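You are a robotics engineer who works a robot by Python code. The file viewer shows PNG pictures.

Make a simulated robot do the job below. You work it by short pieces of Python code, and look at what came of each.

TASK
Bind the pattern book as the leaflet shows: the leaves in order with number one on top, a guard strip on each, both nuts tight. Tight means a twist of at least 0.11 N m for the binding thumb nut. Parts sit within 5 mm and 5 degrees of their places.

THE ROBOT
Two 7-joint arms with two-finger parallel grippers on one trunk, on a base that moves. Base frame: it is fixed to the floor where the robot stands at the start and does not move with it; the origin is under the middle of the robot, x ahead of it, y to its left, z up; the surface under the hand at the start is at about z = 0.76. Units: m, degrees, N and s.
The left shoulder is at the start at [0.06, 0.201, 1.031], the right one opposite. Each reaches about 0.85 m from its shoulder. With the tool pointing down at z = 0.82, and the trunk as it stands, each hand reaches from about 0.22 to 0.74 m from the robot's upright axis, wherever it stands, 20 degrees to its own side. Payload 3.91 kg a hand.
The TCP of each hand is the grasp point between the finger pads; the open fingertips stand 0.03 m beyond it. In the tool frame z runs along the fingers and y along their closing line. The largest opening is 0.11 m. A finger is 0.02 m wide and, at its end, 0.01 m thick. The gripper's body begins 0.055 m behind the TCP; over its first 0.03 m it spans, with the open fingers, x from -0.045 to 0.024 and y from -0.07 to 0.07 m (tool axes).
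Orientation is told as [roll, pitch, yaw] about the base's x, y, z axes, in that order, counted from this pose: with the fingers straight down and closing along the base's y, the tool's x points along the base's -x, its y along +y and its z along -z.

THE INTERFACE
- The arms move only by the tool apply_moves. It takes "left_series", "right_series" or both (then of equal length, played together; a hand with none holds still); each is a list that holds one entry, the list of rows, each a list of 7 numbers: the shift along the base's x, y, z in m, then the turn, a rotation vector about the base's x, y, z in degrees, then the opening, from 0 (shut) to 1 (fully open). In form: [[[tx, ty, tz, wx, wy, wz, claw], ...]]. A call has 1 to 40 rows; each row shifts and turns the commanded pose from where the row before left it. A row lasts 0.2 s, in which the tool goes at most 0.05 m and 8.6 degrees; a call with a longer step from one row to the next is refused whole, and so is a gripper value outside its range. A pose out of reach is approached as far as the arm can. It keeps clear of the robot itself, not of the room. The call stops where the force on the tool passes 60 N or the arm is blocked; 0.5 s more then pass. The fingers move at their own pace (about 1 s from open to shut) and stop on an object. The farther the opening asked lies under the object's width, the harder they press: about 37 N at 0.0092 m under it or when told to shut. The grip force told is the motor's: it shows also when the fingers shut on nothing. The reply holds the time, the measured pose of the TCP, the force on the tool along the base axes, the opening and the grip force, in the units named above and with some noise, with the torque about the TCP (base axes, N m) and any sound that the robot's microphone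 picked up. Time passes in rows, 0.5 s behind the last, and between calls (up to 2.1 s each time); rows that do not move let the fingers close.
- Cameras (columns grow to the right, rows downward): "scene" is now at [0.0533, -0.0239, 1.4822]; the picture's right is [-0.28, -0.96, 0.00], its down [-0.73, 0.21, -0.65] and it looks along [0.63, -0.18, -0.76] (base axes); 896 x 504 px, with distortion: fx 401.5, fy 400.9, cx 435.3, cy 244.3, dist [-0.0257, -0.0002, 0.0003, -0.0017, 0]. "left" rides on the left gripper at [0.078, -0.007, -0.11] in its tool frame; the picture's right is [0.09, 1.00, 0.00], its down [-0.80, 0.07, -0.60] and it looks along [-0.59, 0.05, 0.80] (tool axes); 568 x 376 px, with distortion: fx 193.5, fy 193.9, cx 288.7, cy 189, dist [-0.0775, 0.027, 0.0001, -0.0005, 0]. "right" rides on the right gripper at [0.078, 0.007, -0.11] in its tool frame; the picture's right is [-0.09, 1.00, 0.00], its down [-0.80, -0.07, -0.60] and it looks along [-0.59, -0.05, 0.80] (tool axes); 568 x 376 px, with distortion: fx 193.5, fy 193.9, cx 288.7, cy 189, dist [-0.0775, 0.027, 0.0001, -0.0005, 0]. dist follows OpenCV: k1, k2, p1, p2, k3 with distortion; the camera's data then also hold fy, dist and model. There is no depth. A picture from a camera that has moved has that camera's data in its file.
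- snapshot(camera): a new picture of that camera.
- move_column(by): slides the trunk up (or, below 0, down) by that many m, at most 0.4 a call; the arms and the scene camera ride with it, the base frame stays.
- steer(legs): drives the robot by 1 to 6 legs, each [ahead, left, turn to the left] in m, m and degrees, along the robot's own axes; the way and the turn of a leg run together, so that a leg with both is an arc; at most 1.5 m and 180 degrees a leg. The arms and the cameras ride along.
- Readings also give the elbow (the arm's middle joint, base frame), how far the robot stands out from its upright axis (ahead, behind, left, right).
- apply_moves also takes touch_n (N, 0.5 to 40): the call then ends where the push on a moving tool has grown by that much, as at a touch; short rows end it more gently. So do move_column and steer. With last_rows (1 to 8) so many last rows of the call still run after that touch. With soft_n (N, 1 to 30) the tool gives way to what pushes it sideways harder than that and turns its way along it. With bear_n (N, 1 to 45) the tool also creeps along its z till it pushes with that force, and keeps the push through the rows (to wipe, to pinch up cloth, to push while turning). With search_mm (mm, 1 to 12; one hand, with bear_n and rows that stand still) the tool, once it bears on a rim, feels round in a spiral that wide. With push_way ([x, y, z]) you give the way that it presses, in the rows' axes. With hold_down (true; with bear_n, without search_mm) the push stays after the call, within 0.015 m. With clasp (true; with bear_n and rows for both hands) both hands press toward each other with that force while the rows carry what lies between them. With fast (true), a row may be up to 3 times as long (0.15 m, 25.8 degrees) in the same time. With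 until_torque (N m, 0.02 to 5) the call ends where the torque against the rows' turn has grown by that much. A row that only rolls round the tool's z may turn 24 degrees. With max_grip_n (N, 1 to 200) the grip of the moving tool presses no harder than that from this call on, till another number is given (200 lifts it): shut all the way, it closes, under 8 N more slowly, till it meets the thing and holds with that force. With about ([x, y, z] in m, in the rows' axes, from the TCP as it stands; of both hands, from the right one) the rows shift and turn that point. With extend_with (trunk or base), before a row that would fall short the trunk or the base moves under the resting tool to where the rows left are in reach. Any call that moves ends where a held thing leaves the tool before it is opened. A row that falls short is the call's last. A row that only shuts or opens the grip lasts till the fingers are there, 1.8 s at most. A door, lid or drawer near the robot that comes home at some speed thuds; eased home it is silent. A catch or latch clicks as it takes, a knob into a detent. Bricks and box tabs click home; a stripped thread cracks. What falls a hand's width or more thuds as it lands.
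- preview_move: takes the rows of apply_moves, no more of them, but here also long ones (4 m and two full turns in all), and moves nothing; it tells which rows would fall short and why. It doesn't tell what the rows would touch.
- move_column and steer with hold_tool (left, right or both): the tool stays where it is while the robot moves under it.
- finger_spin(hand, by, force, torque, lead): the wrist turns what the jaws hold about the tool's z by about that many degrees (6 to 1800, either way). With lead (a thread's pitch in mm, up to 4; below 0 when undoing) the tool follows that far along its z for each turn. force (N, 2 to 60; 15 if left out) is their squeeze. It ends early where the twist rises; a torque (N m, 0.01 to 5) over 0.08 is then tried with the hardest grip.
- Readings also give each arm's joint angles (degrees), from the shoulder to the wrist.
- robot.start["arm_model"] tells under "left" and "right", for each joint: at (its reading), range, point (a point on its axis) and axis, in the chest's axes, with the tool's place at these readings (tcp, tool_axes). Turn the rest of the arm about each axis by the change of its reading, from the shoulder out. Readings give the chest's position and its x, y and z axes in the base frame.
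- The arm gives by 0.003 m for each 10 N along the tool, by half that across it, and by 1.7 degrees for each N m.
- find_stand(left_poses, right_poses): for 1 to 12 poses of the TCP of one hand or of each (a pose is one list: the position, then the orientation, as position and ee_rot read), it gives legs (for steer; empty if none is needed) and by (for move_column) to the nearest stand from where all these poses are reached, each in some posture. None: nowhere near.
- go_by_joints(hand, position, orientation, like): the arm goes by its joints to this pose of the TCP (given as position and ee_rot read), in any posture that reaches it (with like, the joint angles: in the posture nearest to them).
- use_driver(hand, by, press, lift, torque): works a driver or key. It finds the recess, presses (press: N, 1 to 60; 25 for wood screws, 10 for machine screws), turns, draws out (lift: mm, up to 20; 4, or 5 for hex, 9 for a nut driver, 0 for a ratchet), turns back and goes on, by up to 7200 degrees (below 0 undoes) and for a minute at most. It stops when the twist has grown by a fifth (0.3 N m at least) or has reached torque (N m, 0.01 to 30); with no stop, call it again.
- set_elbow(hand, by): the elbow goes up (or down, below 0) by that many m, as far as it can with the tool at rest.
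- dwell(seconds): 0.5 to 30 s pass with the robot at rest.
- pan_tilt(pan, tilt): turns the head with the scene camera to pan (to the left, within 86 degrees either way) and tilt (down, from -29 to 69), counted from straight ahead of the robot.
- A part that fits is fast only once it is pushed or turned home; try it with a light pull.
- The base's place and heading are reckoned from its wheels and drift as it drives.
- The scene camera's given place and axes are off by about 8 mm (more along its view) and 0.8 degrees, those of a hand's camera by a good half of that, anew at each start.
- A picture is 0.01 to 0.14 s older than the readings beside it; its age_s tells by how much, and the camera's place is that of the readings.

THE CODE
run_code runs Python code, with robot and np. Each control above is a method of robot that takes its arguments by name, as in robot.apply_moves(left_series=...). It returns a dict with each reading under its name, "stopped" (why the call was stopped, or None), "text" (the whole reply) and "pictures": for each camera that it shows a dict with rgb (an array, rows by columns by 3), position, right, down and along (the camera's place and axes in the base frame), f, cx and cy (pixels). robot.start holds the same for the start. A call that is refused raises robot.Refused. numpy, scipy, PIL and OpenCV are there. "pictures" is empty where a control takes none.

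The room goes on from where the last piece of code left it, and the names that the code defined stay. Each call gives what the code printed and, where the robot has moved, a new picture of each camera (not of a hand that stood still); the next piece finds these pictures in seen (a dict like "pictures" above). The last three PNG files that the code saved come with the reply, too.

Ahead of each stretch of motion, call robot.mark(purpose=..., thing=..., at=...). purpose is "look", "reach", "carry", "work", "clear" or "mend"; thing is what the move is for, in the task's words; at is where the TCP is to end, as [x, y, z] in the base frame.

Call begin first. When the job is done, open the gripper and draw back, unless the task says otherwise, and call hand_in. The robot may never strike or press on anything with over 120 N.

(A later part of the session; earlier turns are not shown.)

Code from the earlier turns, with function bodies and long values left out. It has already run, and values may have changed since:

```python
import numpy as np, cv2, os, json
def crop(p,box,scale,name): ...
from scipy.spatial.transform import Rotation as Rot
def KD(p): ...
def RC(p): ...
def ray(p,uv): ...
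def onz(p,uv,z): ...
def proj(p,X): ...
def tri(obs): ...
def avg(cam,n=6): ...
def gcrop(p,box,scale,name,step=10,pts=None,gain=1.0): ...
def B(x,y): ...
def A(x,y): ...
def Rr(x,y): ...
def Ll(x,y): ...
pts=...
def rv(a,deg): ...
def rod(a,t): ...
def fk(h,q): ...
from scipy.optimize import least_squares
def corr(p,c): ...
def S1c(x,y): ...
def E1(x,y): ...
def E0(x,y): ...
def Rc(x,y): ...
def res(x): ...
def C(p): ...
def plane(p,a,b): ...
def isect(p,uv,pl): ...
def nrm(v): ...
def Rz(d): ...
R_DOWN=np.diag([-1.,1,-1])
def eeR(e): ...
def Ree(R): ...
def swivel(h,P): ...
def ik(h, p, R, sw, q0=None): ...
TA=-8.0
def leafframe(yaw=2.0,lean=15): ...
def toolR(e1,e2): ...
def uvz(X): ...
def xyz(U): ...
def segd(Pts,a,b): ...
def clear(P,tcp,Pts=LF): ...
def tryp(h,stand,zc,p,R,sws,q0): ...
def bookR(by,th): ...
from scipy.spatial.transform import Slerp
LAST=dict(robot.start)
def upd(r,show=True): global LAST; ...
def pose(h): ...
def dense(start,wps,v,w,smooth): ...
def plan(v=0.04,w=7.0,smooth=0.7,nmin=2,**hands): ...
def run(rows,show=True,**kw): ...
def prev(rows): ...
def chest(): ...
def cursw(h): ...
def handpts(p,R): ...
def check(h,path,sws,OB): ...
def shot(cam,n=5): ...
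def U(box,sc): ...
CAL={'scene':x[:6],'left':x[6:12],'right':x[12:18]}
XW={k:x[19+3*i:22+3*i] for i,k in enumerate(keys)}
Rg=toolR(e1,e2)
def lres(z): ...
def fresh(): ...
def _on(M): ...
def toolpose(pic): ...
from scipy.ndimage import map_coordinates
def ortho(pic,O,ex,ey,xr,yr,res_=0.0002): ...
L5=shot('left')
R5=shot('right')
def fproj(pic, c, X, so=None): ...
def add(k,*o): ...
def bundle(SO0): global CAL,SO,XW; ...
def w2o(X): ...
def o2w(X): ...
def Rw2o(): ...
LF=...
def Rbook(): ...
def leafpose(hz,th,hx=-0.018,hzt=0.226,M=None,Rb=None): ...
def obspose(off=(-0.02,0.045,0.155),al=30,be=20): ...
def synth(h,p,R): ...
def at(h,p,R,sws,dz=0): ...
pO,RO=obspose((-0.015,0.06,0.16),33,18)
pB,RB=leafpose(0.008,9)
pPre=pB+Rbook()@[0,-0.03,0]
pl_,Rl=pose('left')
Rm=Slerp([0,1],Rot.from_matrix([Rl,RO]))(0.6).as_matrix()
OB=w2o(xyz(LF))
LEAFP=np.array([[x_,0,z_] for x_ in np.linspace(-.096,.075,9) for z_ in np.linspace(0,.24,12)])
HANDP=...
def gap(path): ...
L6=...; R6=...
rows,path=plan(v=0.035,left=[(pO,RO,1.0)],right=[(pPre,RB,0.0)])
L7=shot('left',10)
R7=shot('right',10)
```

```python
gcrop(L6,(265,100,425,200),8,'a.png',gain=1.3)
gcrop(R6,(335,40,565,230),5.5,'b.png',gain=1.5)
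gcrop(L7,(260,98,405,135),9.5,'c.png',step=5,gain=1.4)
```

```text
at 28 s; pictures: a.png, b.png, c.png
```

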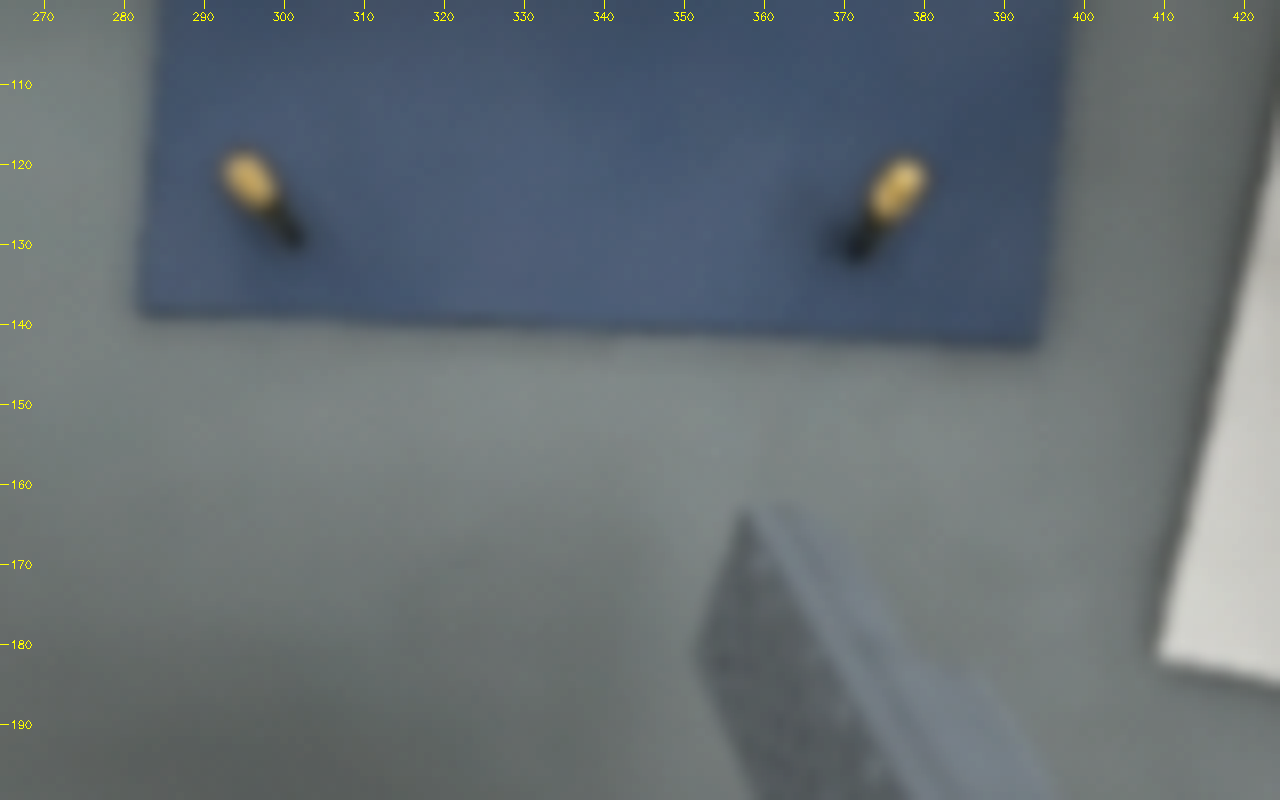

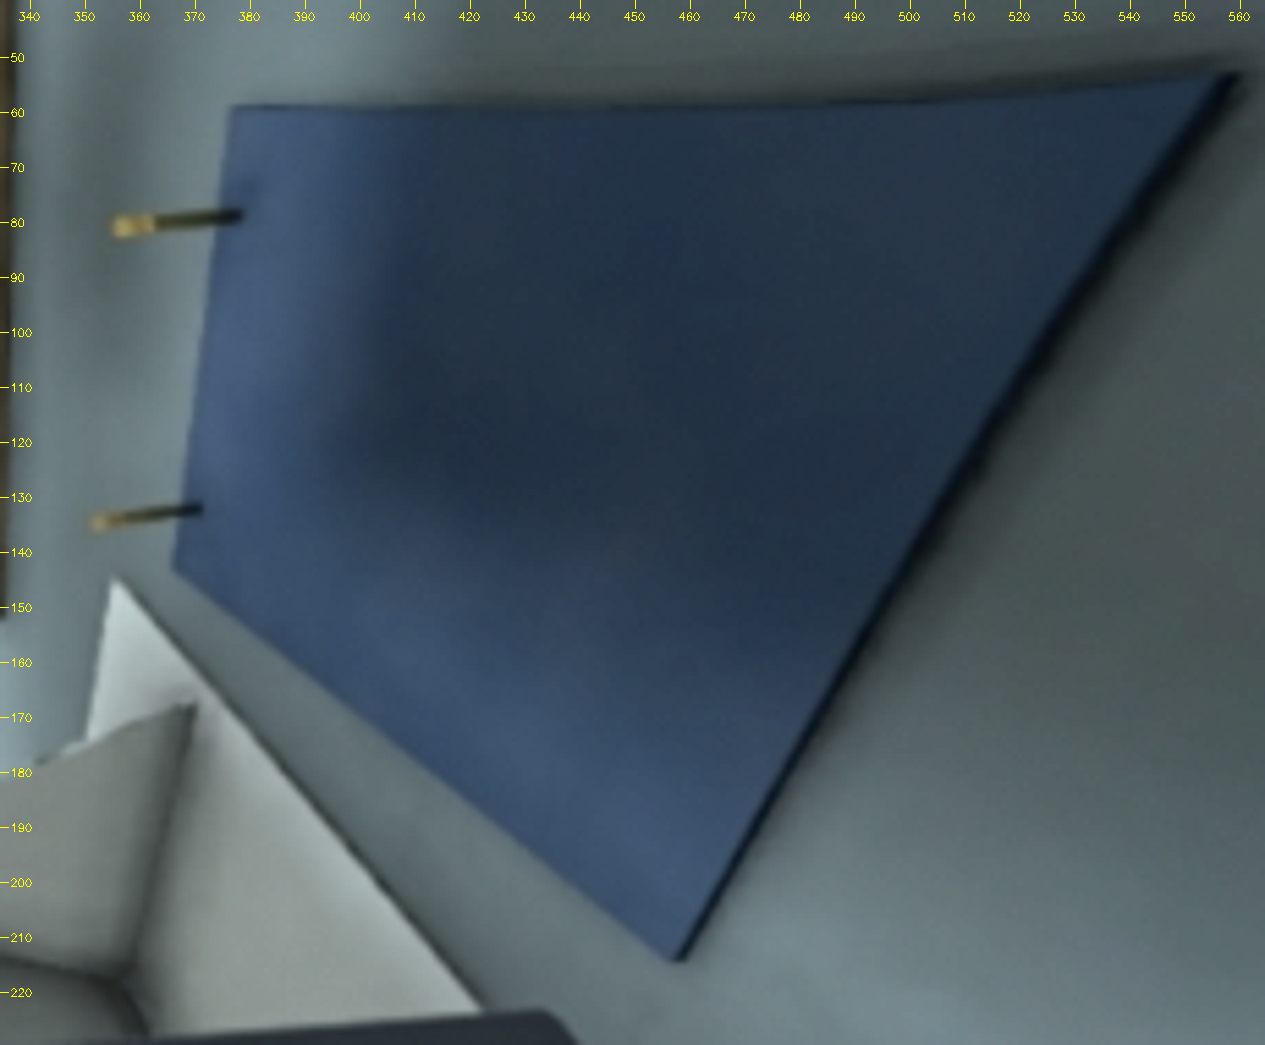

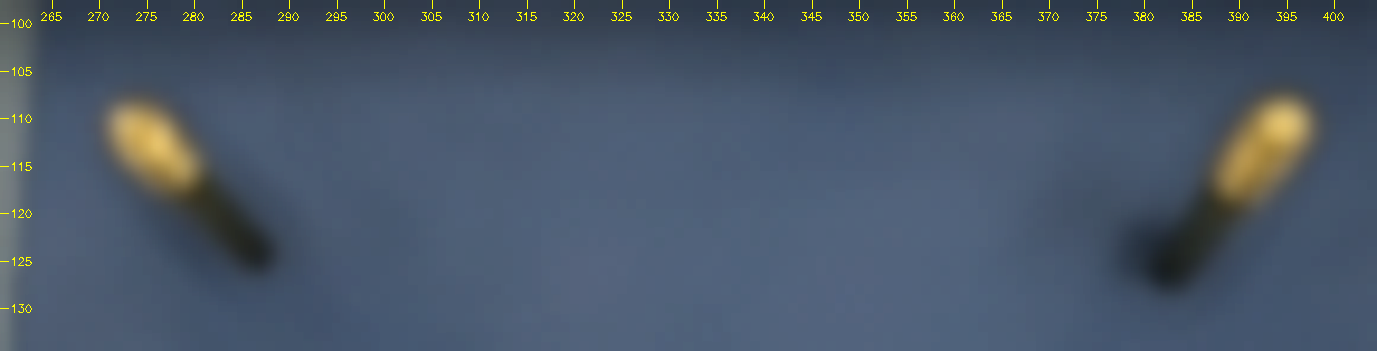

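```python
a=U((265,100),8);b=U((335,40),5.5);c=U((260,98),9.5);e=U((230,50),6);f_=U((265,50),8)
# keep only the close, reliable views of the tips
pts['postF top']=[(L6,a(241,171)),(R6,b(113,228)),(L7,c(129,123)),(R7,f_(214,296))]
pts['postN top']=[(L6,a(908,176)),(R6,b(91,524)),(L7,c(1286,121)),(R5,U((320,0),5)(810,224))]
pts['postF base']=[(L6,a(292,235)),(R6,b(237,215)),(L7,c(256,252)),(R7,f_(414,269)),(L5,U((110,40),7)(795,738))]
pts['postN base']=[(L6,a(856,252)),(R6,b(198,509)),(L7,c(1169,268)),(R7,f_(418,709)),(R5,U((320,0),5)(940,203))]
add('cvFL',(L6,a(138,316)),(L7,e(187,526)),(R6,b(232,107)),(R7,f_(395,105)));add('cvNL',(L6,a(1040,346)),(L7,e(1111,557)),(R6,b(171,569)))
add('cvFR',(R6,b(1222,74)));add('cvNR',(R6,b(673,960)));add('lfback',(L6,a(1157,659)),(R6,b(114,577)),(R7,f_(368,802)))
bundle(SO[1:]);so=SO[1].copy()
for k in('postF top','postN top','postF base','postN base','cvFL','cvNL','cvFR','cvNR'):print(k,XW[k],w2o(XW[k]),[(fproj(p,CAL[p['cam']],XW[k],SO[p['st']])[0]-uv).round(1).tolist() for p,uv in pts[k]])
def blob(pic,uv,rad=8):
    # dark hole on a bright sheet: centroid
    g=pic['rgb'].astype(float).mean(2);u,v=uv
    for it in range(3):
        x0,y0=int(round(u)),int(round(v));yy,xx=np.mgrid[y0-rad-2:y0+rad+3,x0-rad-2:x0+rad+3];w=g[yy,xx];rr=np.hypot(xx-u,yy-v)
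        ring=(rr>rad-1)&(rr<rad+1.5);A_=np.c_[np.ones(ring.sum()),xx[ring]-u,yy[ring]-v];co=np.linalg.lstsq(A_,w[ring],rcond=None)[0]
        bg=co[0]+co[1]*(xx-u)+co[2]*(yy-v);dk=np.percentile((bg-w)[rr<rad],97)
        m=np.clip(((bg-w)/dk-.15)/.6,0,1)*(rr<rad);u,v=(m*xx).sum()/m.sum(),(m*yy).sum()/m.sum()
    return np.array([u,v]),m.sum()
hF,aF=blob(L7,(276,75.5));hN,aN=blob(L7,(402,69.5));print(hF,hN,aF,aN)
pr,Rr_=toolpose(R7);plL=(Rr_[:,1],Rr_[:,1]@pr)
HF=isect(C(L7),hF,plL);HN=isect(C(L7),hN,plL);print(HF,HN,np.linalg.norm(HF-HN),(HF-pr)@Rr_,(HN-pr)@Rr_)
print(np.linalg.norm(XW['postF top']-XW['postN top']),np.linalg.norm(XW['postF base']-XW['postN base']))
X,e_=tri([(C(L7),e(102,260)),(C(R7),U((250,45),6)(240,158))]);print('TL corner',X,(X-pr)@Rr_,e_)
```

```text
91.08354611685095 541 
 [[-0.0013 -0.0054 -0.02    0.0021  0.0048  0.0129]
 [-0.0012 -0.0018 -0.0059  0.0013  0.0005  0.0089]
 [-0.0029 -0.0039  0.0005 -0.0092  0.0054 -0.004 ]] [-0.0003 -0.0001 -0.0001 -0.0006] [array([0., 0., 0.]), array([ 0.0057,  0.0037, -0.0056])]
  res cvFL [[0.4, -0.3], [0.0, 0.4], [-0.1, 0.1], [-0.2, 0.6], [-0.2, -0.6], [0.1, 1.4], [-0.1, 0.1], [0.5, 0.2]]
  res cvFR [[0.2, 1.1], [-0.3, -0.5], [0.1, 0.3]]
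  res cvNL [[-0.3, 0.5], [-0.2, 0.5], [-0.1, -0.2], [-0.0, -0.8], [-0.1, 1.0], [0.6, 0.3]]
  res l4 TR [[-0.3, -0.2], [0.1, -0.2], [-0.0, -0.3], [-1.9, -3.0], [-0.1, -0.1]]
  res lfBL [[-1.2, 0.4], [-0.0, -0.2], [0.2, -0.2], [0.1, -0.3]]
  res postF top [[-0.2, -1.7], [0.1, 0.2], [0.0, 0.5], [-0.1, -0.1]]
  res postN base [[0.2, -1.4], [0.2, -0.1], [-0.0, 0.4], [0.2, 0.1], [-0.2, -0.3]]
  res postN top [[-0.2, -1.4], [-0.4, 0.3], [0.2, 0.6], [0.2, -0.2]]
  res tab4 [[0.6, -1.1], [0.4, -0.2], [-0.0, 0.1], [0.3, -0.2]]
  res tray NR [[-0.2, 0.2], [-0.0, -0.0], [1.0, -0.2], [-0.2, 0.1], [-1.6, -0.6], [0.1, 0.1]]
tips [-0.6 -0.3  0.2 -0.2 -0.4  0.1 -0.1  0.4  0.7 -0.7 -0.1  0.7]
postF top [ 0.7125 -0.5756  0.8077] [ 0.7149 -0.5759  0.8077] [[-0.2, -1.7], [0.1, 0.2], [0.0, 0.5], [-0.1, -0.1]]
postN top [ 0.6122 -0.5739  0.8083] [ 0.6146 -0.5736  0.8083] [[-0.2, -1.4], [-0.4, 0.3], [0.2, 0.6], [0.2, -0.2]]
postF base [ 0.7129 -0.5755  0.7638] [ 0.7153 -0.5757  0.7638] [[0.1, -0.6], [0.2, -0.0], [-0.3, 0.7], [-0.1, 0.0], [-0.1, -0.4]]
postN base [ 0.6128 -0.5742  0.7642] [ 0.6153 -0.5739  0.7642] [[0.2, -1.4], [0.2, -0.1], [-0.0, 0.4], [0.2, 0.1], [-0.2, -0.3]]
cvFL [ 0.7433 -0.5603  0.7619] [ 0.7458 -0.5608  0.7619] [[0.4, -0.3], [0.0, 0.4], [-0.1, 0.1], [-0.2, 0.6], [-0.2, -0.6], [0.1, 1.4], [-0.1, 0.1], [0.5, 0.2]]
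cvNL [ 0.5818 -0.5584  0.7624] [ 0.5843 -0.5579  0.7624] [[-0.3, 0.5], [-0.2, 0.5], [-0.1, -0.2], [-0.0, -0.8], [-0.1, 1.0], [0.6, 0.3]]
cvFR [ 0.7404 -0.8012  0.7618] [ 0.7415 -0.8016  0.7618] [[0.2, 1.1], [-0.3, -0.5], [0.1, 0.3]]
cvNR [ 0.5781 -0.7978  0.7611] [ 0.5793 -0.7973  0.7611] [[0.1, 0.4], [-0.1, 0.3]]
[276.1266  75.5349] [402.0618  69.9711] 44.592122082729254 75.16441305926587
[ 0.7112 -0.6037  0.8152] [ 0.613  -0.6013  0.8152] 0.09822388394990374 [ 0.0294 -0.      0.2284] [-0.0688  0.      0.2283]
0.10034851984092993 0.10002174364394345
TL corner [ 0.74   -0.5925  0.811 ] [0.0579 0.0023 0.2409] [array([0.7806, 0.0182]), array([-0.2418, -0.4275])]
at 28 s; pictures: none, as the robot has not moved
```

```python
def pair(pic,uvF,uvN,dz=0.0,sp=0.100):
    # two points 100 mm apart, F higher than N by dz
    c_=C(pic);d_=ray(c_,[uvF,uvN]);o=c_['position']
    def P(z): return o+d_[0]*(z+dz/2-o[2])/d_[0,2],o+d_[1]*(z-dz/2-o[2])/d_[1,2]
    z=least_squares(lambda z:[(np.linalg.norm(P(z[0])[0]-P(z[0])[1])-sp)*1e3],[0.8]).x[0]
    return np.array(P(z))
def yawof(P): return np.degrees(np.arctan2(P[0,1]-P[1,1],P[0,0]-P[1,0]))
c=U((260,98),9.5)
TP=pair(L7,c(129,123),c(1286,121));BP=pair(L7,c(256,252),c(1169,268));HP=pair(L7,hF,hN)
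print(TP,yawof(TP),'\n',BP,yawof(BP),'\n',HP,yawof(HP))
def relmove(h,pivot,dyaw,shift,vias=()):
    p,R=pose(h);Q=Rz(dyaw);pe=pivot+Q@(p-pivot)+shift
    return [(p+(pe-p)*f+np.array(o),Slerp([0,1],Rot.from_matrix([R,Q@R]))(f).as_matrix(),None) for f,o in vias]+[(pe,Q@R,None)]
sh=TP.mean(0)-HP.mean(0);print(sh)
sh[2]+=0.0035
rows,path=plan(v=0.012,smooth=0.3,right=relmove('right',HP.mean(0),yawof(TP)-yawof(HP),sh,[(0.3,[0,0,.0035]),(0.8,[0,0,.0035])]))
print(np.array(rows['right']))
robot.mark(purpose='carry',thing='leaf 8',at=list(map(float,path['right'][0][-1])))
r=run(rows)
L8=shot('left',10);R8=shot('right',10)
gcrop(L8,(260,90,410,130),9,'a.png',step=5,pts=proj(C(L8),TP))
gcrop(R8,(275,65,335,150),10,'b.png',gain=1.3)
print(L8['position']-L7['position'])
```

```text
[[ 0.7147 -0.5761  0.8083]
 [ 0.6147 -0.5741  0.8083]] -1.1832839377202002 
 [[ 0.7151 -0.5766  0.7635]
 [ 0.6151 -0.5745  0.7635]] -1.2489405942546843 
 [[ 0.7123 -0.6052  0.8123]
 [ 0.6123 -0.6029  0.8123]] -1.3703542109828775
[ 0.0024  0.029  -0.004 ]
[[ 0.0006  0.0057  0.0021 -0.      0.      0.037   0.    ]
 [ 0.001   0.009   0.0011  0.     -0.      0.0578  0.    ]
 [ 0.001   0.009  -0.001   0.      0.      0.0577  0.    ]
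 [ 0.0006  0.0053 -0.0028  0.      0.      0.0345  0.    ]]
t 28.8 stopped: None base [0.0011, -0.7832, -0.0] chest z 1.0322
  l [0.6862, -0.508, 0.8343] [-21.1, 31.1, 77.4] F [0.3, 1.2, -0.1] T [-0.02, 0.01, 0.01] op 0.11 0.1 q [17.3, 65.3, -1.5, 44.5, 21.8, 62.1, 53.8] elb [0.3516, -0.4476, 1.1321]
  r [0.6802, -0.7969, 0.8497] [-81.2, 0.0, 179.1] F [-0.5, -0.3, -1.2] T [-0.05, -0.03, -0.01] op 0.0023 36.8 q [6.8, 88.3, 2.5, 29.1, 59.5, 80.5, 153.2] elb [0.398, -1.0243, 1.0273]
  >> right joints allow a turn about the tool's z of: [20.0, -330.0]
[0. 0. 0.]
at 29 s; pictures: scene, right, a.png, b.png
```

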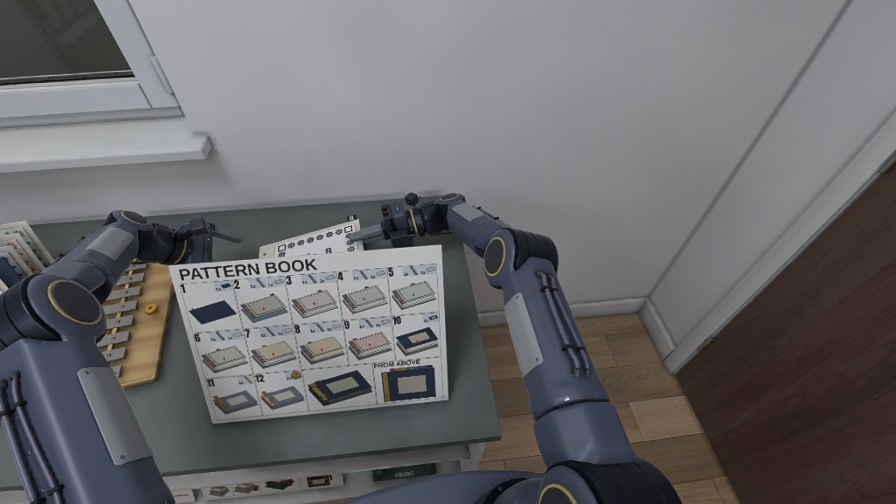

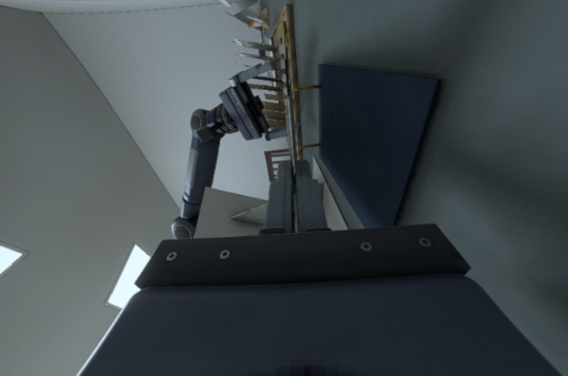

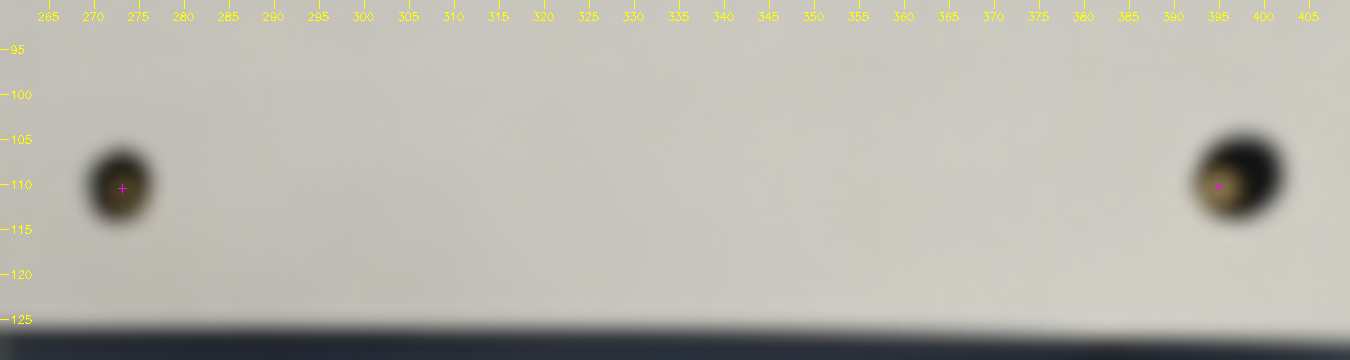

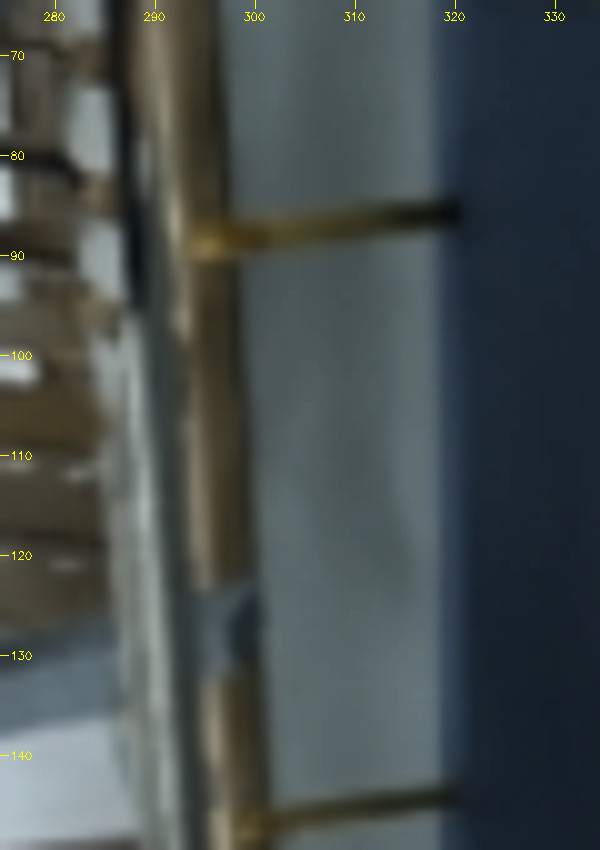

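```python
def rim(pic,uv,z,r0=0.0035,sign=1,ch=2,ret=False):
    # hole rim on the level plane z; uses the blue channel (brass is dark there); returns centre pixel
    c_=C(pic);g=pic['rgb'][...,ch].astype(float) if ch is not None else pic['rgb'].astype(float).mean(2);X=onz(c_,uv,z)
    an=np.linspace(0,2*np.pi,48,endpoint=False);D=np.c_[np.cos(an),np.sin(an),0*an];rs=np.linspace(r0-.0018,r0+.0018,61)
    for it in range(3):
        q=proj(c_,(X+D[:,None]*rs[None,:,None]).reshape(-1,3));v=map_coordinates(g,[q[:,1],q[:,0]],order=3).reshape(48,-1)
        dv=np.clip(sign*np.gradient(v,axis=1),0,None);dv=np.clip(dv-.5*dv.max(1,keepdims=True),0,None);w=np.sqrt(dv.max(1));rr=(dv*rs).sum(1)/np.maximum(dv.sum(1),1e-9)
        A_=np.c_[np.ones(48),D[:,:2]];co=least_squares(lambda k:(A_@k-rr*1e3)*w/w.mean(),[r0*1e3,0,0],loss='soft_l1',f_scale=.15).x/1e3;X=X+[co[1],co[2],0]
    if ret: return proj(c_,X),co[0],np.std(A_@co-rr)
    return proj(c_,X)
print(rim(L7,hF,.812,ret=True),rim(L7,hN,.812,ret=True),hF,hN)
a1=rim(L8,(273,110),.812,ret=True);a2=rim(L8,(397,109),.812,ret=True);print(a1,a2)
HP=pair(L8,a1[0],a2[0]);print((HP-TP)*1e3)
for dz in(-.001,.001):print(dz,((pair(L8,a1[0],a2[0],dz)-TP)*1e3).round(2).tolist())
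print(toolpose(R8)[0]-toolpose(R7)[0],Ree(toolpose(R8)[1]),Ree(toolpose(R7)[1]))
```

```text
(array([276.0904,  75.555 ]), np.float64(0.00320638865256022), np.float64(0.0001243251705595506)) (array([402.0515,  69.9795]), np.float64(0.003373623603374462), np.float64(7.79203738964854e-05)) [276.1266  75.5349] [402.0618  69.9711]
(array([272.8416, 110.237 ]), np.float64(0.0031470451936928185), np.float64(0.00010254427046539442)) (array([397.0559, 109.339 ]), np.float64(0.003349268391922566), np.float64(9.660742282674298e-05))
[[-0.8609  0.8216  2.8473]
 [-0.87    0.3181  2.8473]]
-0.001 [[-0.72, 0.69, 2.49], [-0.72, 0.54, 3.49]]
0.001 [[-1.01, 0.96, 3.23], [-1.02, 0.1, 2.23]]
[ 0.0037  0.0296 -0.0006] [-81.1281  -0.0183 179.0806] [-81.3193  -0.0169 178.5503]
at 29 s; pictures: none, as the robot has not moved
```

```python
sh=(TP-HP).mean(0)
def row(t=(0,0,0),w=(0,0,0),g=0.0): return [*map(float,t),*map(float,w),float(g)]
rows={'right':[row([sh[0],sh[1],-0.001]),row([0,0,-0.002]),row([0,0,-0.003]),row([0,0,-0.005]),row([0,0,-0.005])]}
robot.mark(purpose='carry',thing='leaf 8',at=list(map(float,pose('right')[0]+[0,0,-0.016])))
r=run(rows)
L9=shot('left',6);R9=shot('right',6)
gcrop(L9,(250,85,420,150),8,'a.png',step=5,pts=proj(C(L9),TP))
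gcrop(R9,(265,55,345,165),8,'b.png',gain=1.3)
```

```text
t 30.2 stopped: None base [0.0011, -0.7832, -0.0] chest z 1.0322
  l [0.6862, -0.508, 0.8343] [-21.1, 31.1, 77.4] F [0.6, 0.7, 0.1] T [-0.01, 0.01, -0.01] op 0.11 0.1 q [17.3, 65.3, -1.5, 44.5, 21.8, 62.1, 53.8] elb [0.3516, -0.4476, 1.1321]
  r [0.6809, -0.7993, 0.8318] [-81.2, 0.0, 179.0] F [0.8, 0.1, -0.2] T [-0.08, -0.02, 0.04] op 0.0023 37.4 q [7.4, 92.0, 2.4, 24.3, 59.2, 81.7, 153.9] elb [0.397, -1.0207, 1.0043]
  >> right joints allow a turn about the tool's z of: [10.0, -330.0]
at 30 s; pictures: scene, right, a.png, b.png
```

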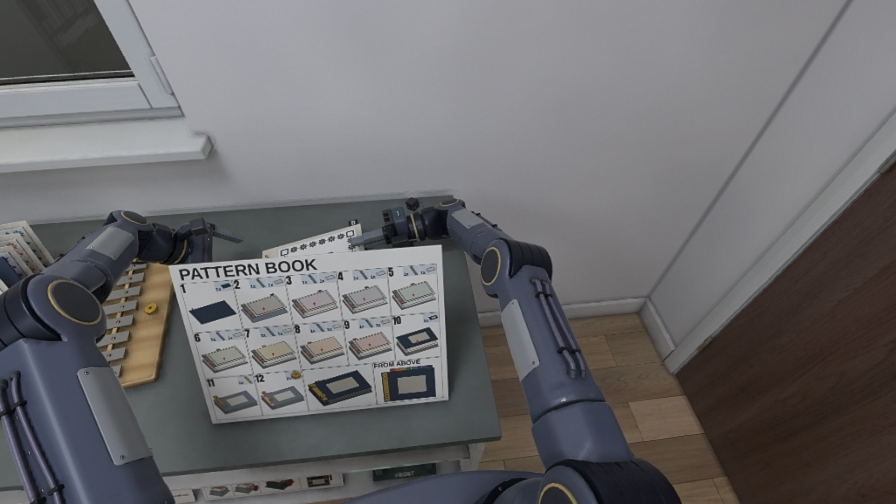

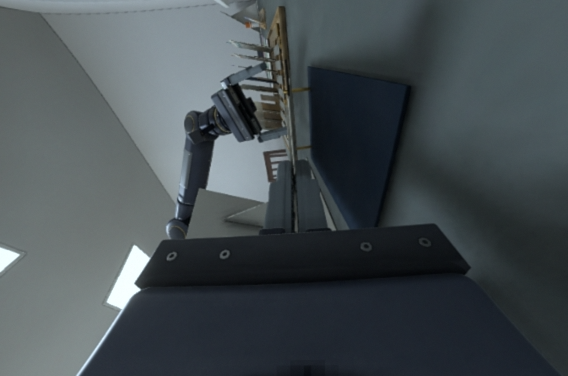

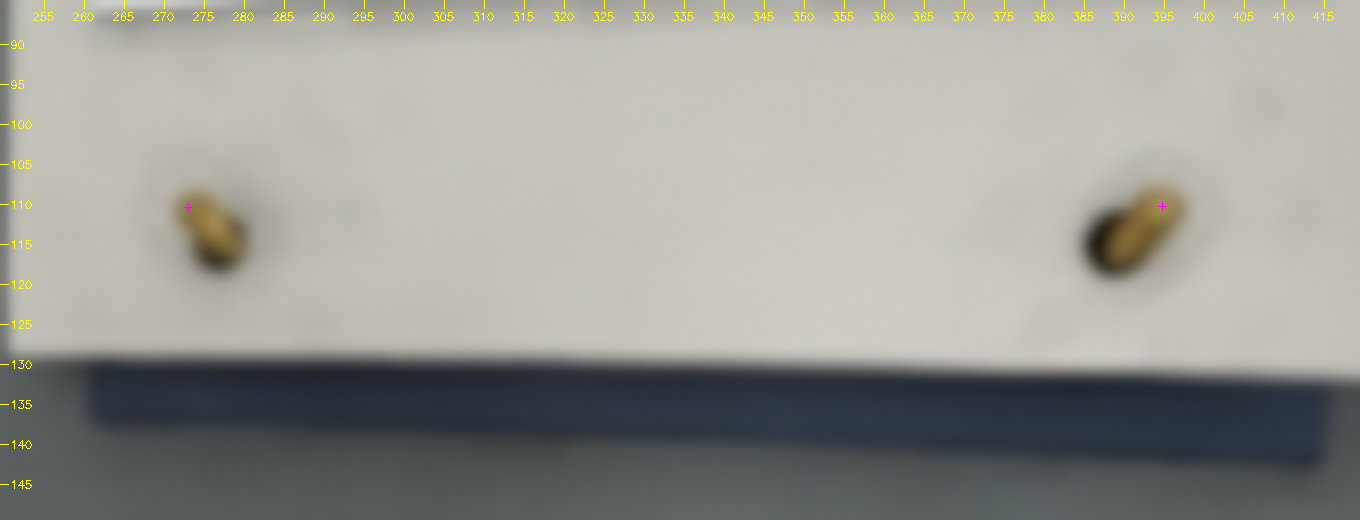

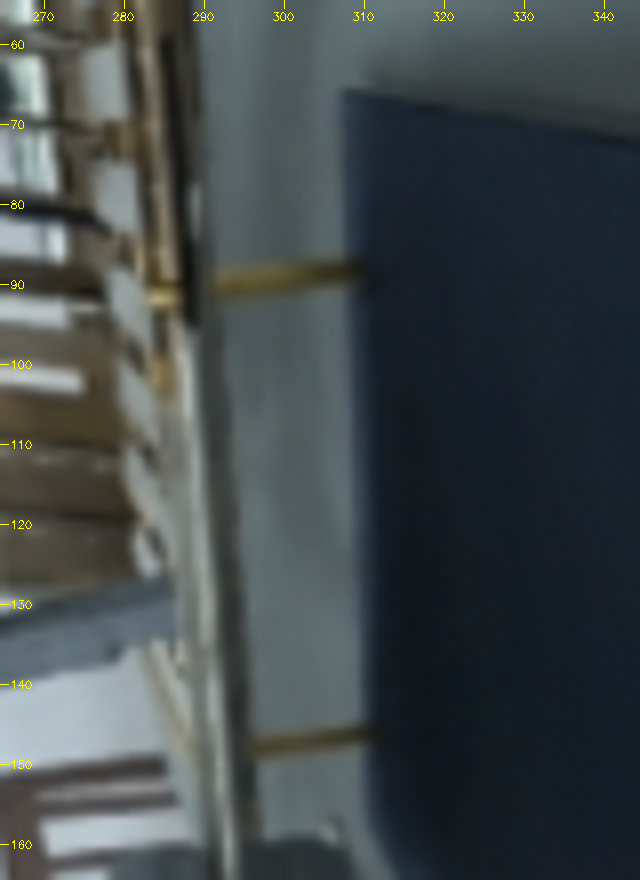

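```python
p,R=pose('right');back=-R[:,2]
robot.mark(purpose='clear',thing='leaf 8',at=list(map(float,p+0.05*back)))
rows={'right':[row(g=.1),row(g=.25),row(g=.42),row(g=.58),row(g=.72),row(0.006*back,g=.72),row(0.012*back,g=.72),row(0.016*back,g=.72),row(0.016*back+[0,0,0.005],g=.72)]}
r=run(rows)
L10=shot('left',6)
```

```text
t 34.5 stopped: None base [0.0011, -0.7832, -0.0] chest z 1.0322
  l [0.6862, -0.5081, 0.8343] [-21.1, 31.1, 77.4] F [-0.3, -0.3, -0.2] T [-0.02, -0.02, -0.02] op 0.11 0.0 q [17.3, 65.3, -1.5, 44.5, 21.8, 62.1, 53.8] elb [0.3516, -0.4476, 1.1321]
  r [0.6795, -0.8489, 0.8453] [-81.4, -0.3, 179.2] F [-0.1, 0.2, -0.1] T [0.0, 0.02, 0.0] op 0.0793 0.0 q [11.2, 89.1, 2.0, 24.7, 58.0, 86.3, 154.4] elb [0.3936, -1.0484, 1.0157]
  >> right joints allow a turn about the tool's z of: [20.0, -330.0]
at 35 s; pictures: scene, right
```

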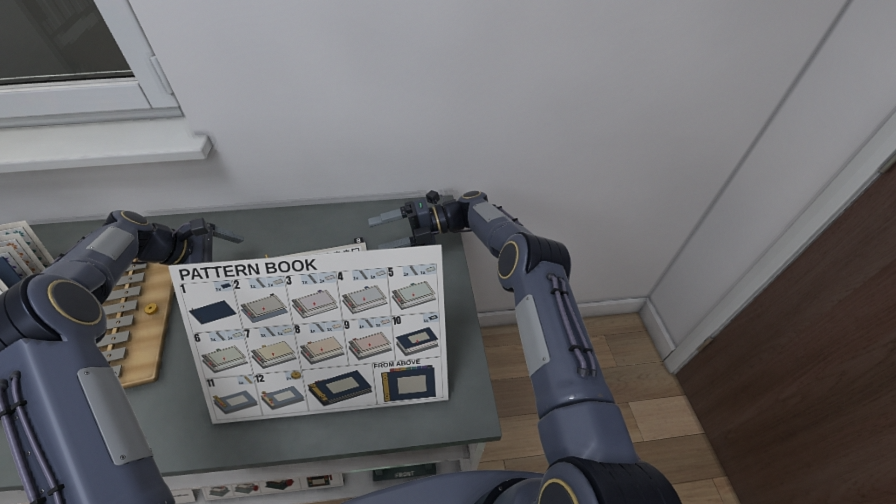

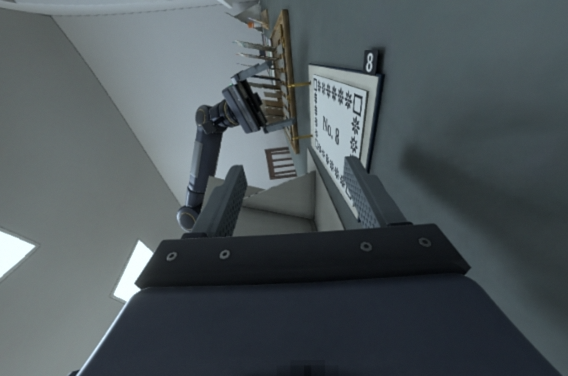

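```python
MW=(XW['postF top']+XW['postN top'])/2;MW[2]=0.808;BYW=np.degrees(np.arctan2(*(XW['postF base']-XW['postN base'])[[1,0]]));print(MW,BYW)
gcrop(L10,(230,20,440,160),5,'a.png')
def evalstand(h,stand,zc,pW,RW,sw,q0=None):
    Rb=Rz(stand[2]+TA);c=xyz([stand[0],stand[1],zc])
    q,e=ik(h,Rb.T@(pW-c),Rb.T@RW,sw,q0);P=fk(h,q)[2]@Rb.T+c
    return q,e,clear(P,pW-RW[:,2]*.1,xyz(LF))
RS=Rz(1.9+90)@R_DOWN
def stripgrip(i): 
    l,r_=XW[f's{i} hL'],XW[f's{i} hR'];m=(l+r_)/2+0.02*nrm(l-r_);m[2]=0.80;return m
pP=MW+Rz(BYW)@[0.02,0,0];pP[2]=0.797;RP=Rz(BYW)@R_DOWN
def u0of(psi,gap_=0.015): return gap_-(0.13*np.cos(np.radians(psi))+0.125*abs(np.sin(np.radians(psi)))+0.12)
for psi in(0,-10,-20):
  for v0 in(-0.62,-0.54,-0.47):
    for zc in(1.03,1.13):
        st=(u0of(psi),v0,psi);q,e,cl=evalstand('left',st,zc,pP,RP,18)
        o=[evalstand('left',st,zc,stripgrip(i),RS,18,[0,50,0,60,0,70,80]) for i in(1,5,7,8,9)]
        print(np.round(st,3),zc,'place J4',q[3].round(0),round(e,1),'clr',cl[1:3].round(3),'| pick J4',[int(k[0][3]) if k[1]<.05 else None for k in o],np.round([k[2][1:3].min() for k in o],2))
```

```text
[ 0.6623 -0.5748  0.808 ] -0.7334821352584687
[-0.235 -0.62   0.   ] 1.03 place J4 54.0 0.0 clr [0.085 0.017] | pick J4 [100, 60, 21, None, None] [0.25 0.24 0.17 0.14 0.13]
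[-0.235 -0.62   0.   ] 1.13 place J4 48.0 0.0 clr [0.101 0.036] | pick J4 [96, 55, 2, None, None] [0.25 0.25 0.16 0.15 0.15]
[-0.235 -0.54   0.   ] 1.03 place J4 45.0 0.0 clr [0.08 0.01] | pick J4 [109, 70, 41, 13, None] [0.25 0.26 0.24 0.19 0.18]
[-0.235 -0.54   0.   ] 1.13 place J4 39.0 0.0 clr [0.092 0.026] | pick J4 [104, 66, 34, None, None] [0.25 0.27 0.24 0.19 0.18]
[-0.235 -0.47   0.   ] 1.03 place J4 31.0 0.0 clr [0.073 0.001] | pick J4 [114, 76, 50, 30, None] [0.25 0.28 0.28 0.25 0.21]
[-0.235 -0.47   0.   ] 1.13 place J4 22.0 0.0 clr [0.077 0.007] | pick J4 [109, 72, 44, 21, None] [0.25 0.28 0.28 0.24 0.22]
[ -0.255  -0.62  -10.   ] 1.03 place J4 60.0 0.0 clr [0.092 0.026] | pick J4 [101, 62, 27, None, None] [0.25 0.24 0.17 0.13 0.13]
[ -0.255  -0.62  -10.   ] 1.13 place J4 55.0 0.0 clr [0.111 0.046] | pick J4 [97, 57, 16, None, None] [0.25 0.25 0.17 0.14 0.14]
[ -0.255  -0.54  -10.   ] 1.03 place J4 53.0 0.0 clr [0.088 0.021] | pick J4 [110, 73, 45, 23, None] [0.25 0.26 0.24 0.2  0.17]
[ -0.255  -0.54  -10.   ] 1.13 place J4 47.0 0.0 clr [0.104 0.038] | pick J4 [106, 69, 39, 8, None] [0.25 0.27 0.24 0.19 0.17]
[ -0.255  -0.47  -10.   ] 1.03 place J4 42.0 0.0 clr [0.083 0.014] | pick J4 [116, 79, 54, 37, None] [0.25 0.28 0.28 0.25 0.2 ]
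[ -0.255  -0.47  -10.   ] 1.13 place J4 35.0 0.0 clr [0.092 0.026] | pick J4 [111, 75, 49, 29, None] [0.25 0.28 0.29 0.25 0.21]
[ -0.27  -0.62 -20.  ] 1.03 place J4 66.0 0.0 clr [0.1   0.035] | pick J4 [101, 63, 30, None, None] [0.25 0.23 0.17 0.12 0.12]
[ -0.27  -0.62 -20.  ] 1.13 place J4 61.0 0.0 clr [0.122 0.055] | pick J4 [97, 58, 21, None, None] [0.25 0.24 0.17 0.13 0.12]
[ -0.27  -0.54 -20.  ] 1.03 place J4 60.0 0.0 clr [0.097 0.032] | pick J4 [111, 75, 49, 29, None] [0.25 0.26 0.23 0.2  0.16]
[ -0.27  -0.54 -20.  ] 1.13 place J4 55.0 0.0 clr [0.116 0.05 ] | pick J4 [107, 71, 43, 19, None] [0.25 0.27 0.24 0.2  0.16]
[ -0.27  -0.47 -20.  ] 1.03 place J4 52.0 0.0 clr [0.093 0.027] | pick J4 [118, 82, 58, 42, 14] [0.25 0.27 0.27 0.25 0.21]
[ -0.27  -0.47 -20.  ] 1.13 place J4 46.0 0.0 clr [0.107 0.042] | pick J4 [113, 78, 53, 36, None] [0.25 0.28 0.29 0.25 0.2 ]
at 35 s; pictures: a.png
```

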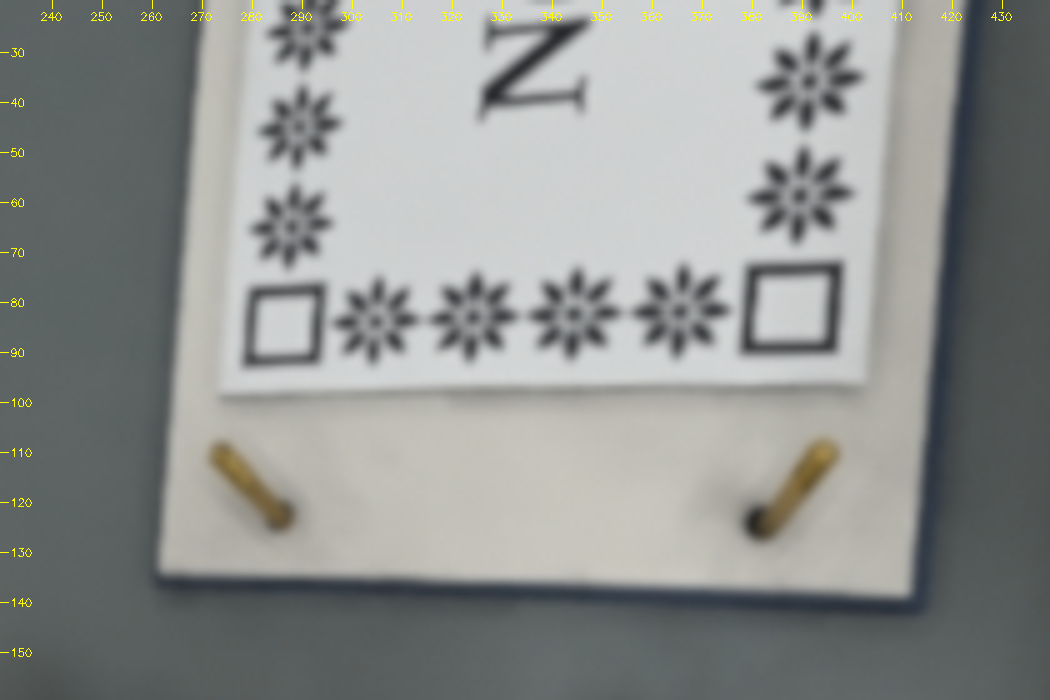

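```python
q=np.array([15.9,59.0,-2.3,42.1,21.0,69.9,57.9]);P=fk('left',q)[2]+np.array([0.0037,-0.7832,1.0322])
ax_=nrm(P[3]-P[5]);dn=nrm(np.cross(fk('left',q)[3][3],ax_));dn*=-np.sign(dn[2])
mk=[P[5]+ax_*s_+dn*r_ for s_ in np.arange(0,0.32,0.05) for r_ in(0,0.04,0.06)]
gcrop(R6,(185,85,285,250),7,'a.png',pts=proj(C(R6),mk),gain=1.6)
q=np.array([1.9,33.8,-7.4,47.0,-15.7,95.9,-4.2]);P=fk('left',q)[2]+np.array([0.0037,-0.7832,1.0308])
ax_=nrm(P[3]-P[5]);dn=nrm(np.cross(fk('left',q)[3][3],ax_));dn*=-np.sign(dn[2])
mk=[P[5]+ax_*s_+dn*r_ for s_ in np.arange(0,0.32,0.05) for r_ in(0,0.04,0.06)]
gcrop(R5,(170,55,310,235),6,'b.png',pts=proj(C(R5),mk),gain=1.6)
```

```text
at 35 s; pictures: a.png, b.png
```

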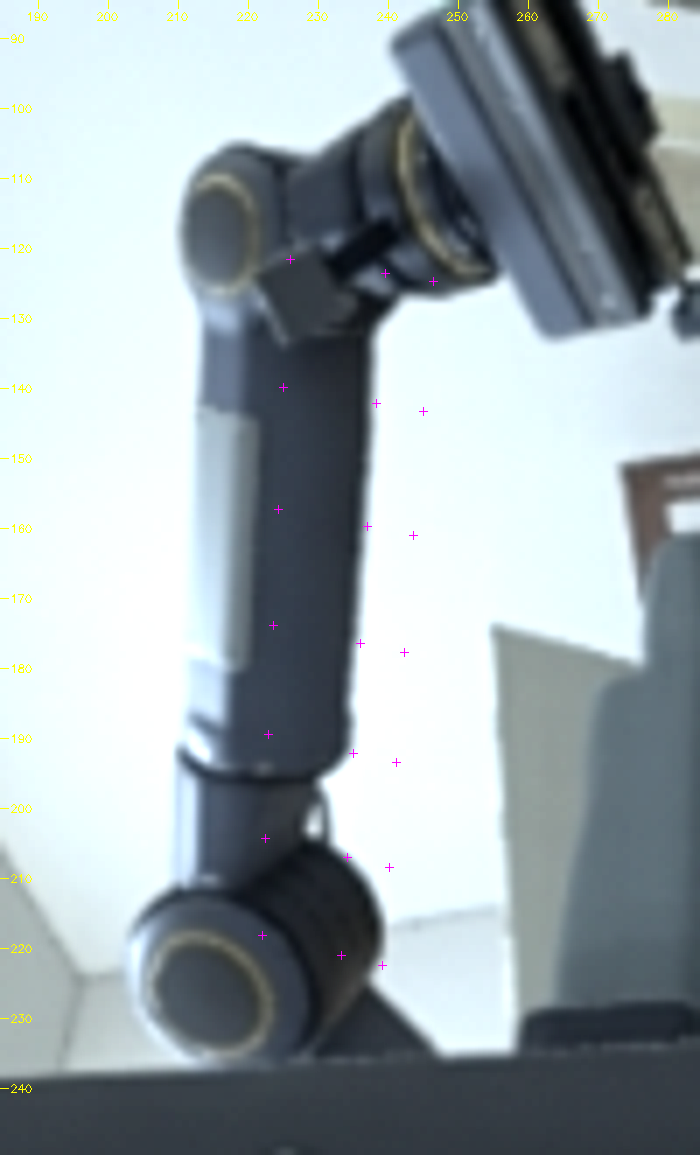

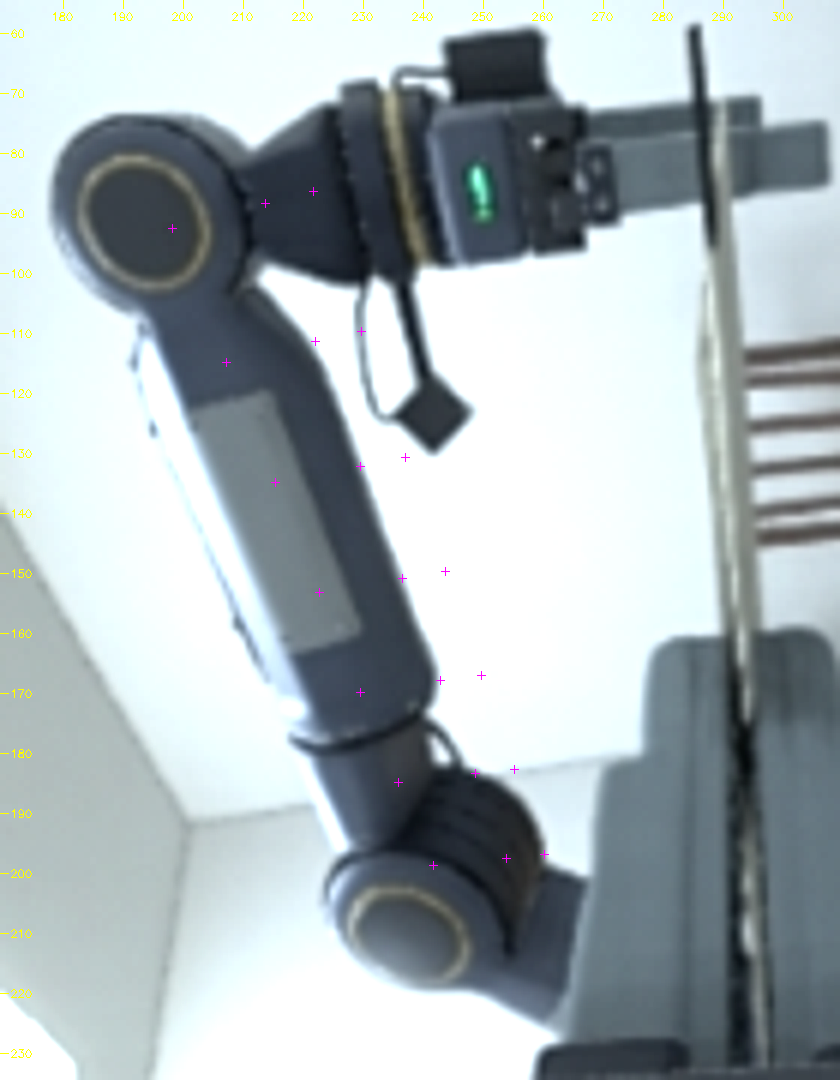

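```python
def basew():
    x_,y_,h_=LAST['robot x, y, heading'];P=uvz(o2w([x_,y_,0]));return np.array([P[0],P[1],h_-np.degrees(so[2])-TA])
def leg(a,b):
    dth=b[2]-a[2];d_=Rz(-(a[2]+dth/2))@np.array([b[0]-a[0],b[1]-a[1],0]);k=np.sinc(np.radians(dth)/2/np.pi)
    return [float(d_[0]/k),float(d_[1]/k),float(dth)]
def ride(st,pW,RW):
    # world pose wanted at stand st -> the pose that has the same place relative to the robot now (odometry frame)
    c=xyz([st[0],st[1],0]);Rb=Rz(st[2]+TA);x_,y_,h_=LAST['robot x, y, heading'];Q=Rz(h_)@Rb.T
    return np.array([x_,y_,0])+Q@(np.array(pW)-c),Q@RW
def rob(p,R=None):
    x_,y_,h_=LAST['robot x, y, heading'];return np.array([x_,y_,0])+Rz(h_)@np.array(p),(None if R is None else Rz(h_)@R)
def T2o(U_): return w2o(xyz(U_))
B2=(-0.249,-0.64,-6.0);print(basew(),leg(basew(),B2))
g1=stripgrip(1);hov=g1+[0,-0.005,0.13]
pLh,RLh=ride(B2,hov,RS);print(uvz(o2w(pLh)))
pRt,RRt=rob([0.56,-0.08,1.17],Rg)
pl_,Rl=pose('left');pr,Rr_=pose('right')
Rm=Slerp([0,1],Rot.from_matrix([Rl,RLh]))(0.4).as_matrix();Rm2=Slerp([0,1],Rot.from_matrix([Rr_,RRt]))(0.55).as_matrix()
rows,path=plan(left=[(T2o([0.33,-0.36,0.92]),Rm,0.6),(pLh,RLh,0.27)],right=[(pr+[0,0,0.05],Rr_,0.65),(pr+[-0.03,0,0.24],Rm2,0.4),(pRt,RRt,0.19)])
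OB=w2o(xyz(LF));check('left',path,(18,),OB);check('right',path,(20,),OB);prev(rows);print(len(rows['left']))
```

```text
[-0.253  -0.8302  8.3221] [0.007917943764723795, 0.19061487240531858, -14.322135498177335]
[ 0.0372 -0.2879  0.93  ]
  left sw 18 clear [0.148 0.128 0.038 0.086 0.075] err 0.0 qmin [ 17.  17.  -1.  44. -21.  55.  54.] qmax [42. 66.  5. 97. 21. 70. 79.]
  right sw 20 clear [0.08  0.06  0.077 0.11  0.117] err 0.0 qmin [ 3. 39. -1. 23. 60. 85. 85.] qmax [ 11.  90.   0.  71.  70.  89. 155.]
preview: every row is in reach
15
at 35 s; pictures: scene
```

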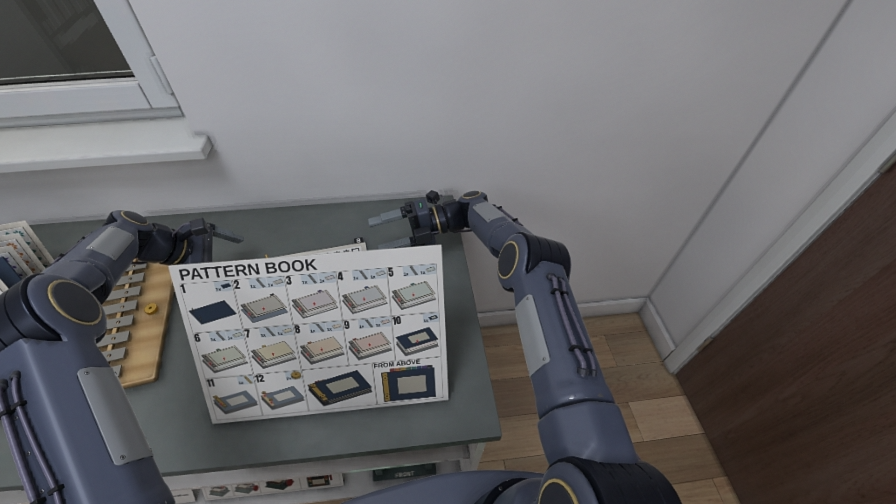

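```python
robot.mark(purpose='reach',thing='guard strip',at=list(map(float,w2o(g1))))
r=run(rows);print(cursw('left'),cursw('right'))
if r['stopped'] is None:
    r=upd(robot.steer(legs=[leg(basew(),B2)]));print(basew())
    S11=shot('scene');L11=shot('left',8)
    LM=[k for k in XW if k.startswith(('s','nut','lf')) ]
    gcrop(L11,(120,0,480,220),3.7,'a.png',step=20,pts=proj(C(L11),w2o([XW[k] for k in LM if k[0]!='l'])))
    gcrop(S11,(0,180,620,480),2.2,'b.png',step=20,pts=proj(C(S11),w2o([XW[k] for k in LM])))
```

```text
t 39.8 stopped: None base [0.0011, -0.7832, -0.0] chest z 1.0317
  l [0.3668, -0.2892, 0.9303] [0.0, 0.1, 105.7] F [0.1, 0.2, -0.7] T [0.0, 0.04, 0.0] op 0.0296 0.1 q [14.0, 19.3, -30.4, 96.0, -6.2, 53.9, 66.9] elb [0.1696, -0.4462, 1.3166]
  r [0.5598, -0.8632, 1.1694] [-90.8, 75.4, -179.4] F [0.0, -0.6, 0.6] T [0.01, 0.0, 0.0] op 0.0214 0.1 q [11.4, 38.8, 13.4, 71.6, 62.5, 83.1, 86.8] elb [0.2693, -1.1149, 1.2628]
  >> left joints allow a turn about the tool's z of: [260.0, -160.0]
  >> right joints allow a turn about the tool's z of: [80.0, -320.0]
5.3991771509212905 29.546082290243824
t 41.7 stopped: None base [0.0343, -0.5945, -14.2] chest z 1.0299
  l [0.5097, -0.2062, 0.9301] [0.2, 0.3, 91.6] F [-0.6, 0.7, -0.3] T [0.01, -0.02, 0.01] op 0.0296 0.1 q [14.1, 19.4, -30.4, 95.9, -6.1, 53.8, 66.8] elb [0.2796, -0.3116, 1.3218]
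  r [0.5546, -0.8099, 1.1702] [-90.9, 75.5, 166.5] F [-0.1, -0.4, -0.8] T [0.0, 0.0, 0.01] op 0.0214 0.1 q [11.4, 38.8, 13.4, 71.6, 62.5, 83.1, 86.8] elb [0.211, -0.9798, 1.2604]
[-0.2475 -0.6387 -5.8779]
at 42 s; pictures: scene, right, left, a.png, b.png
```

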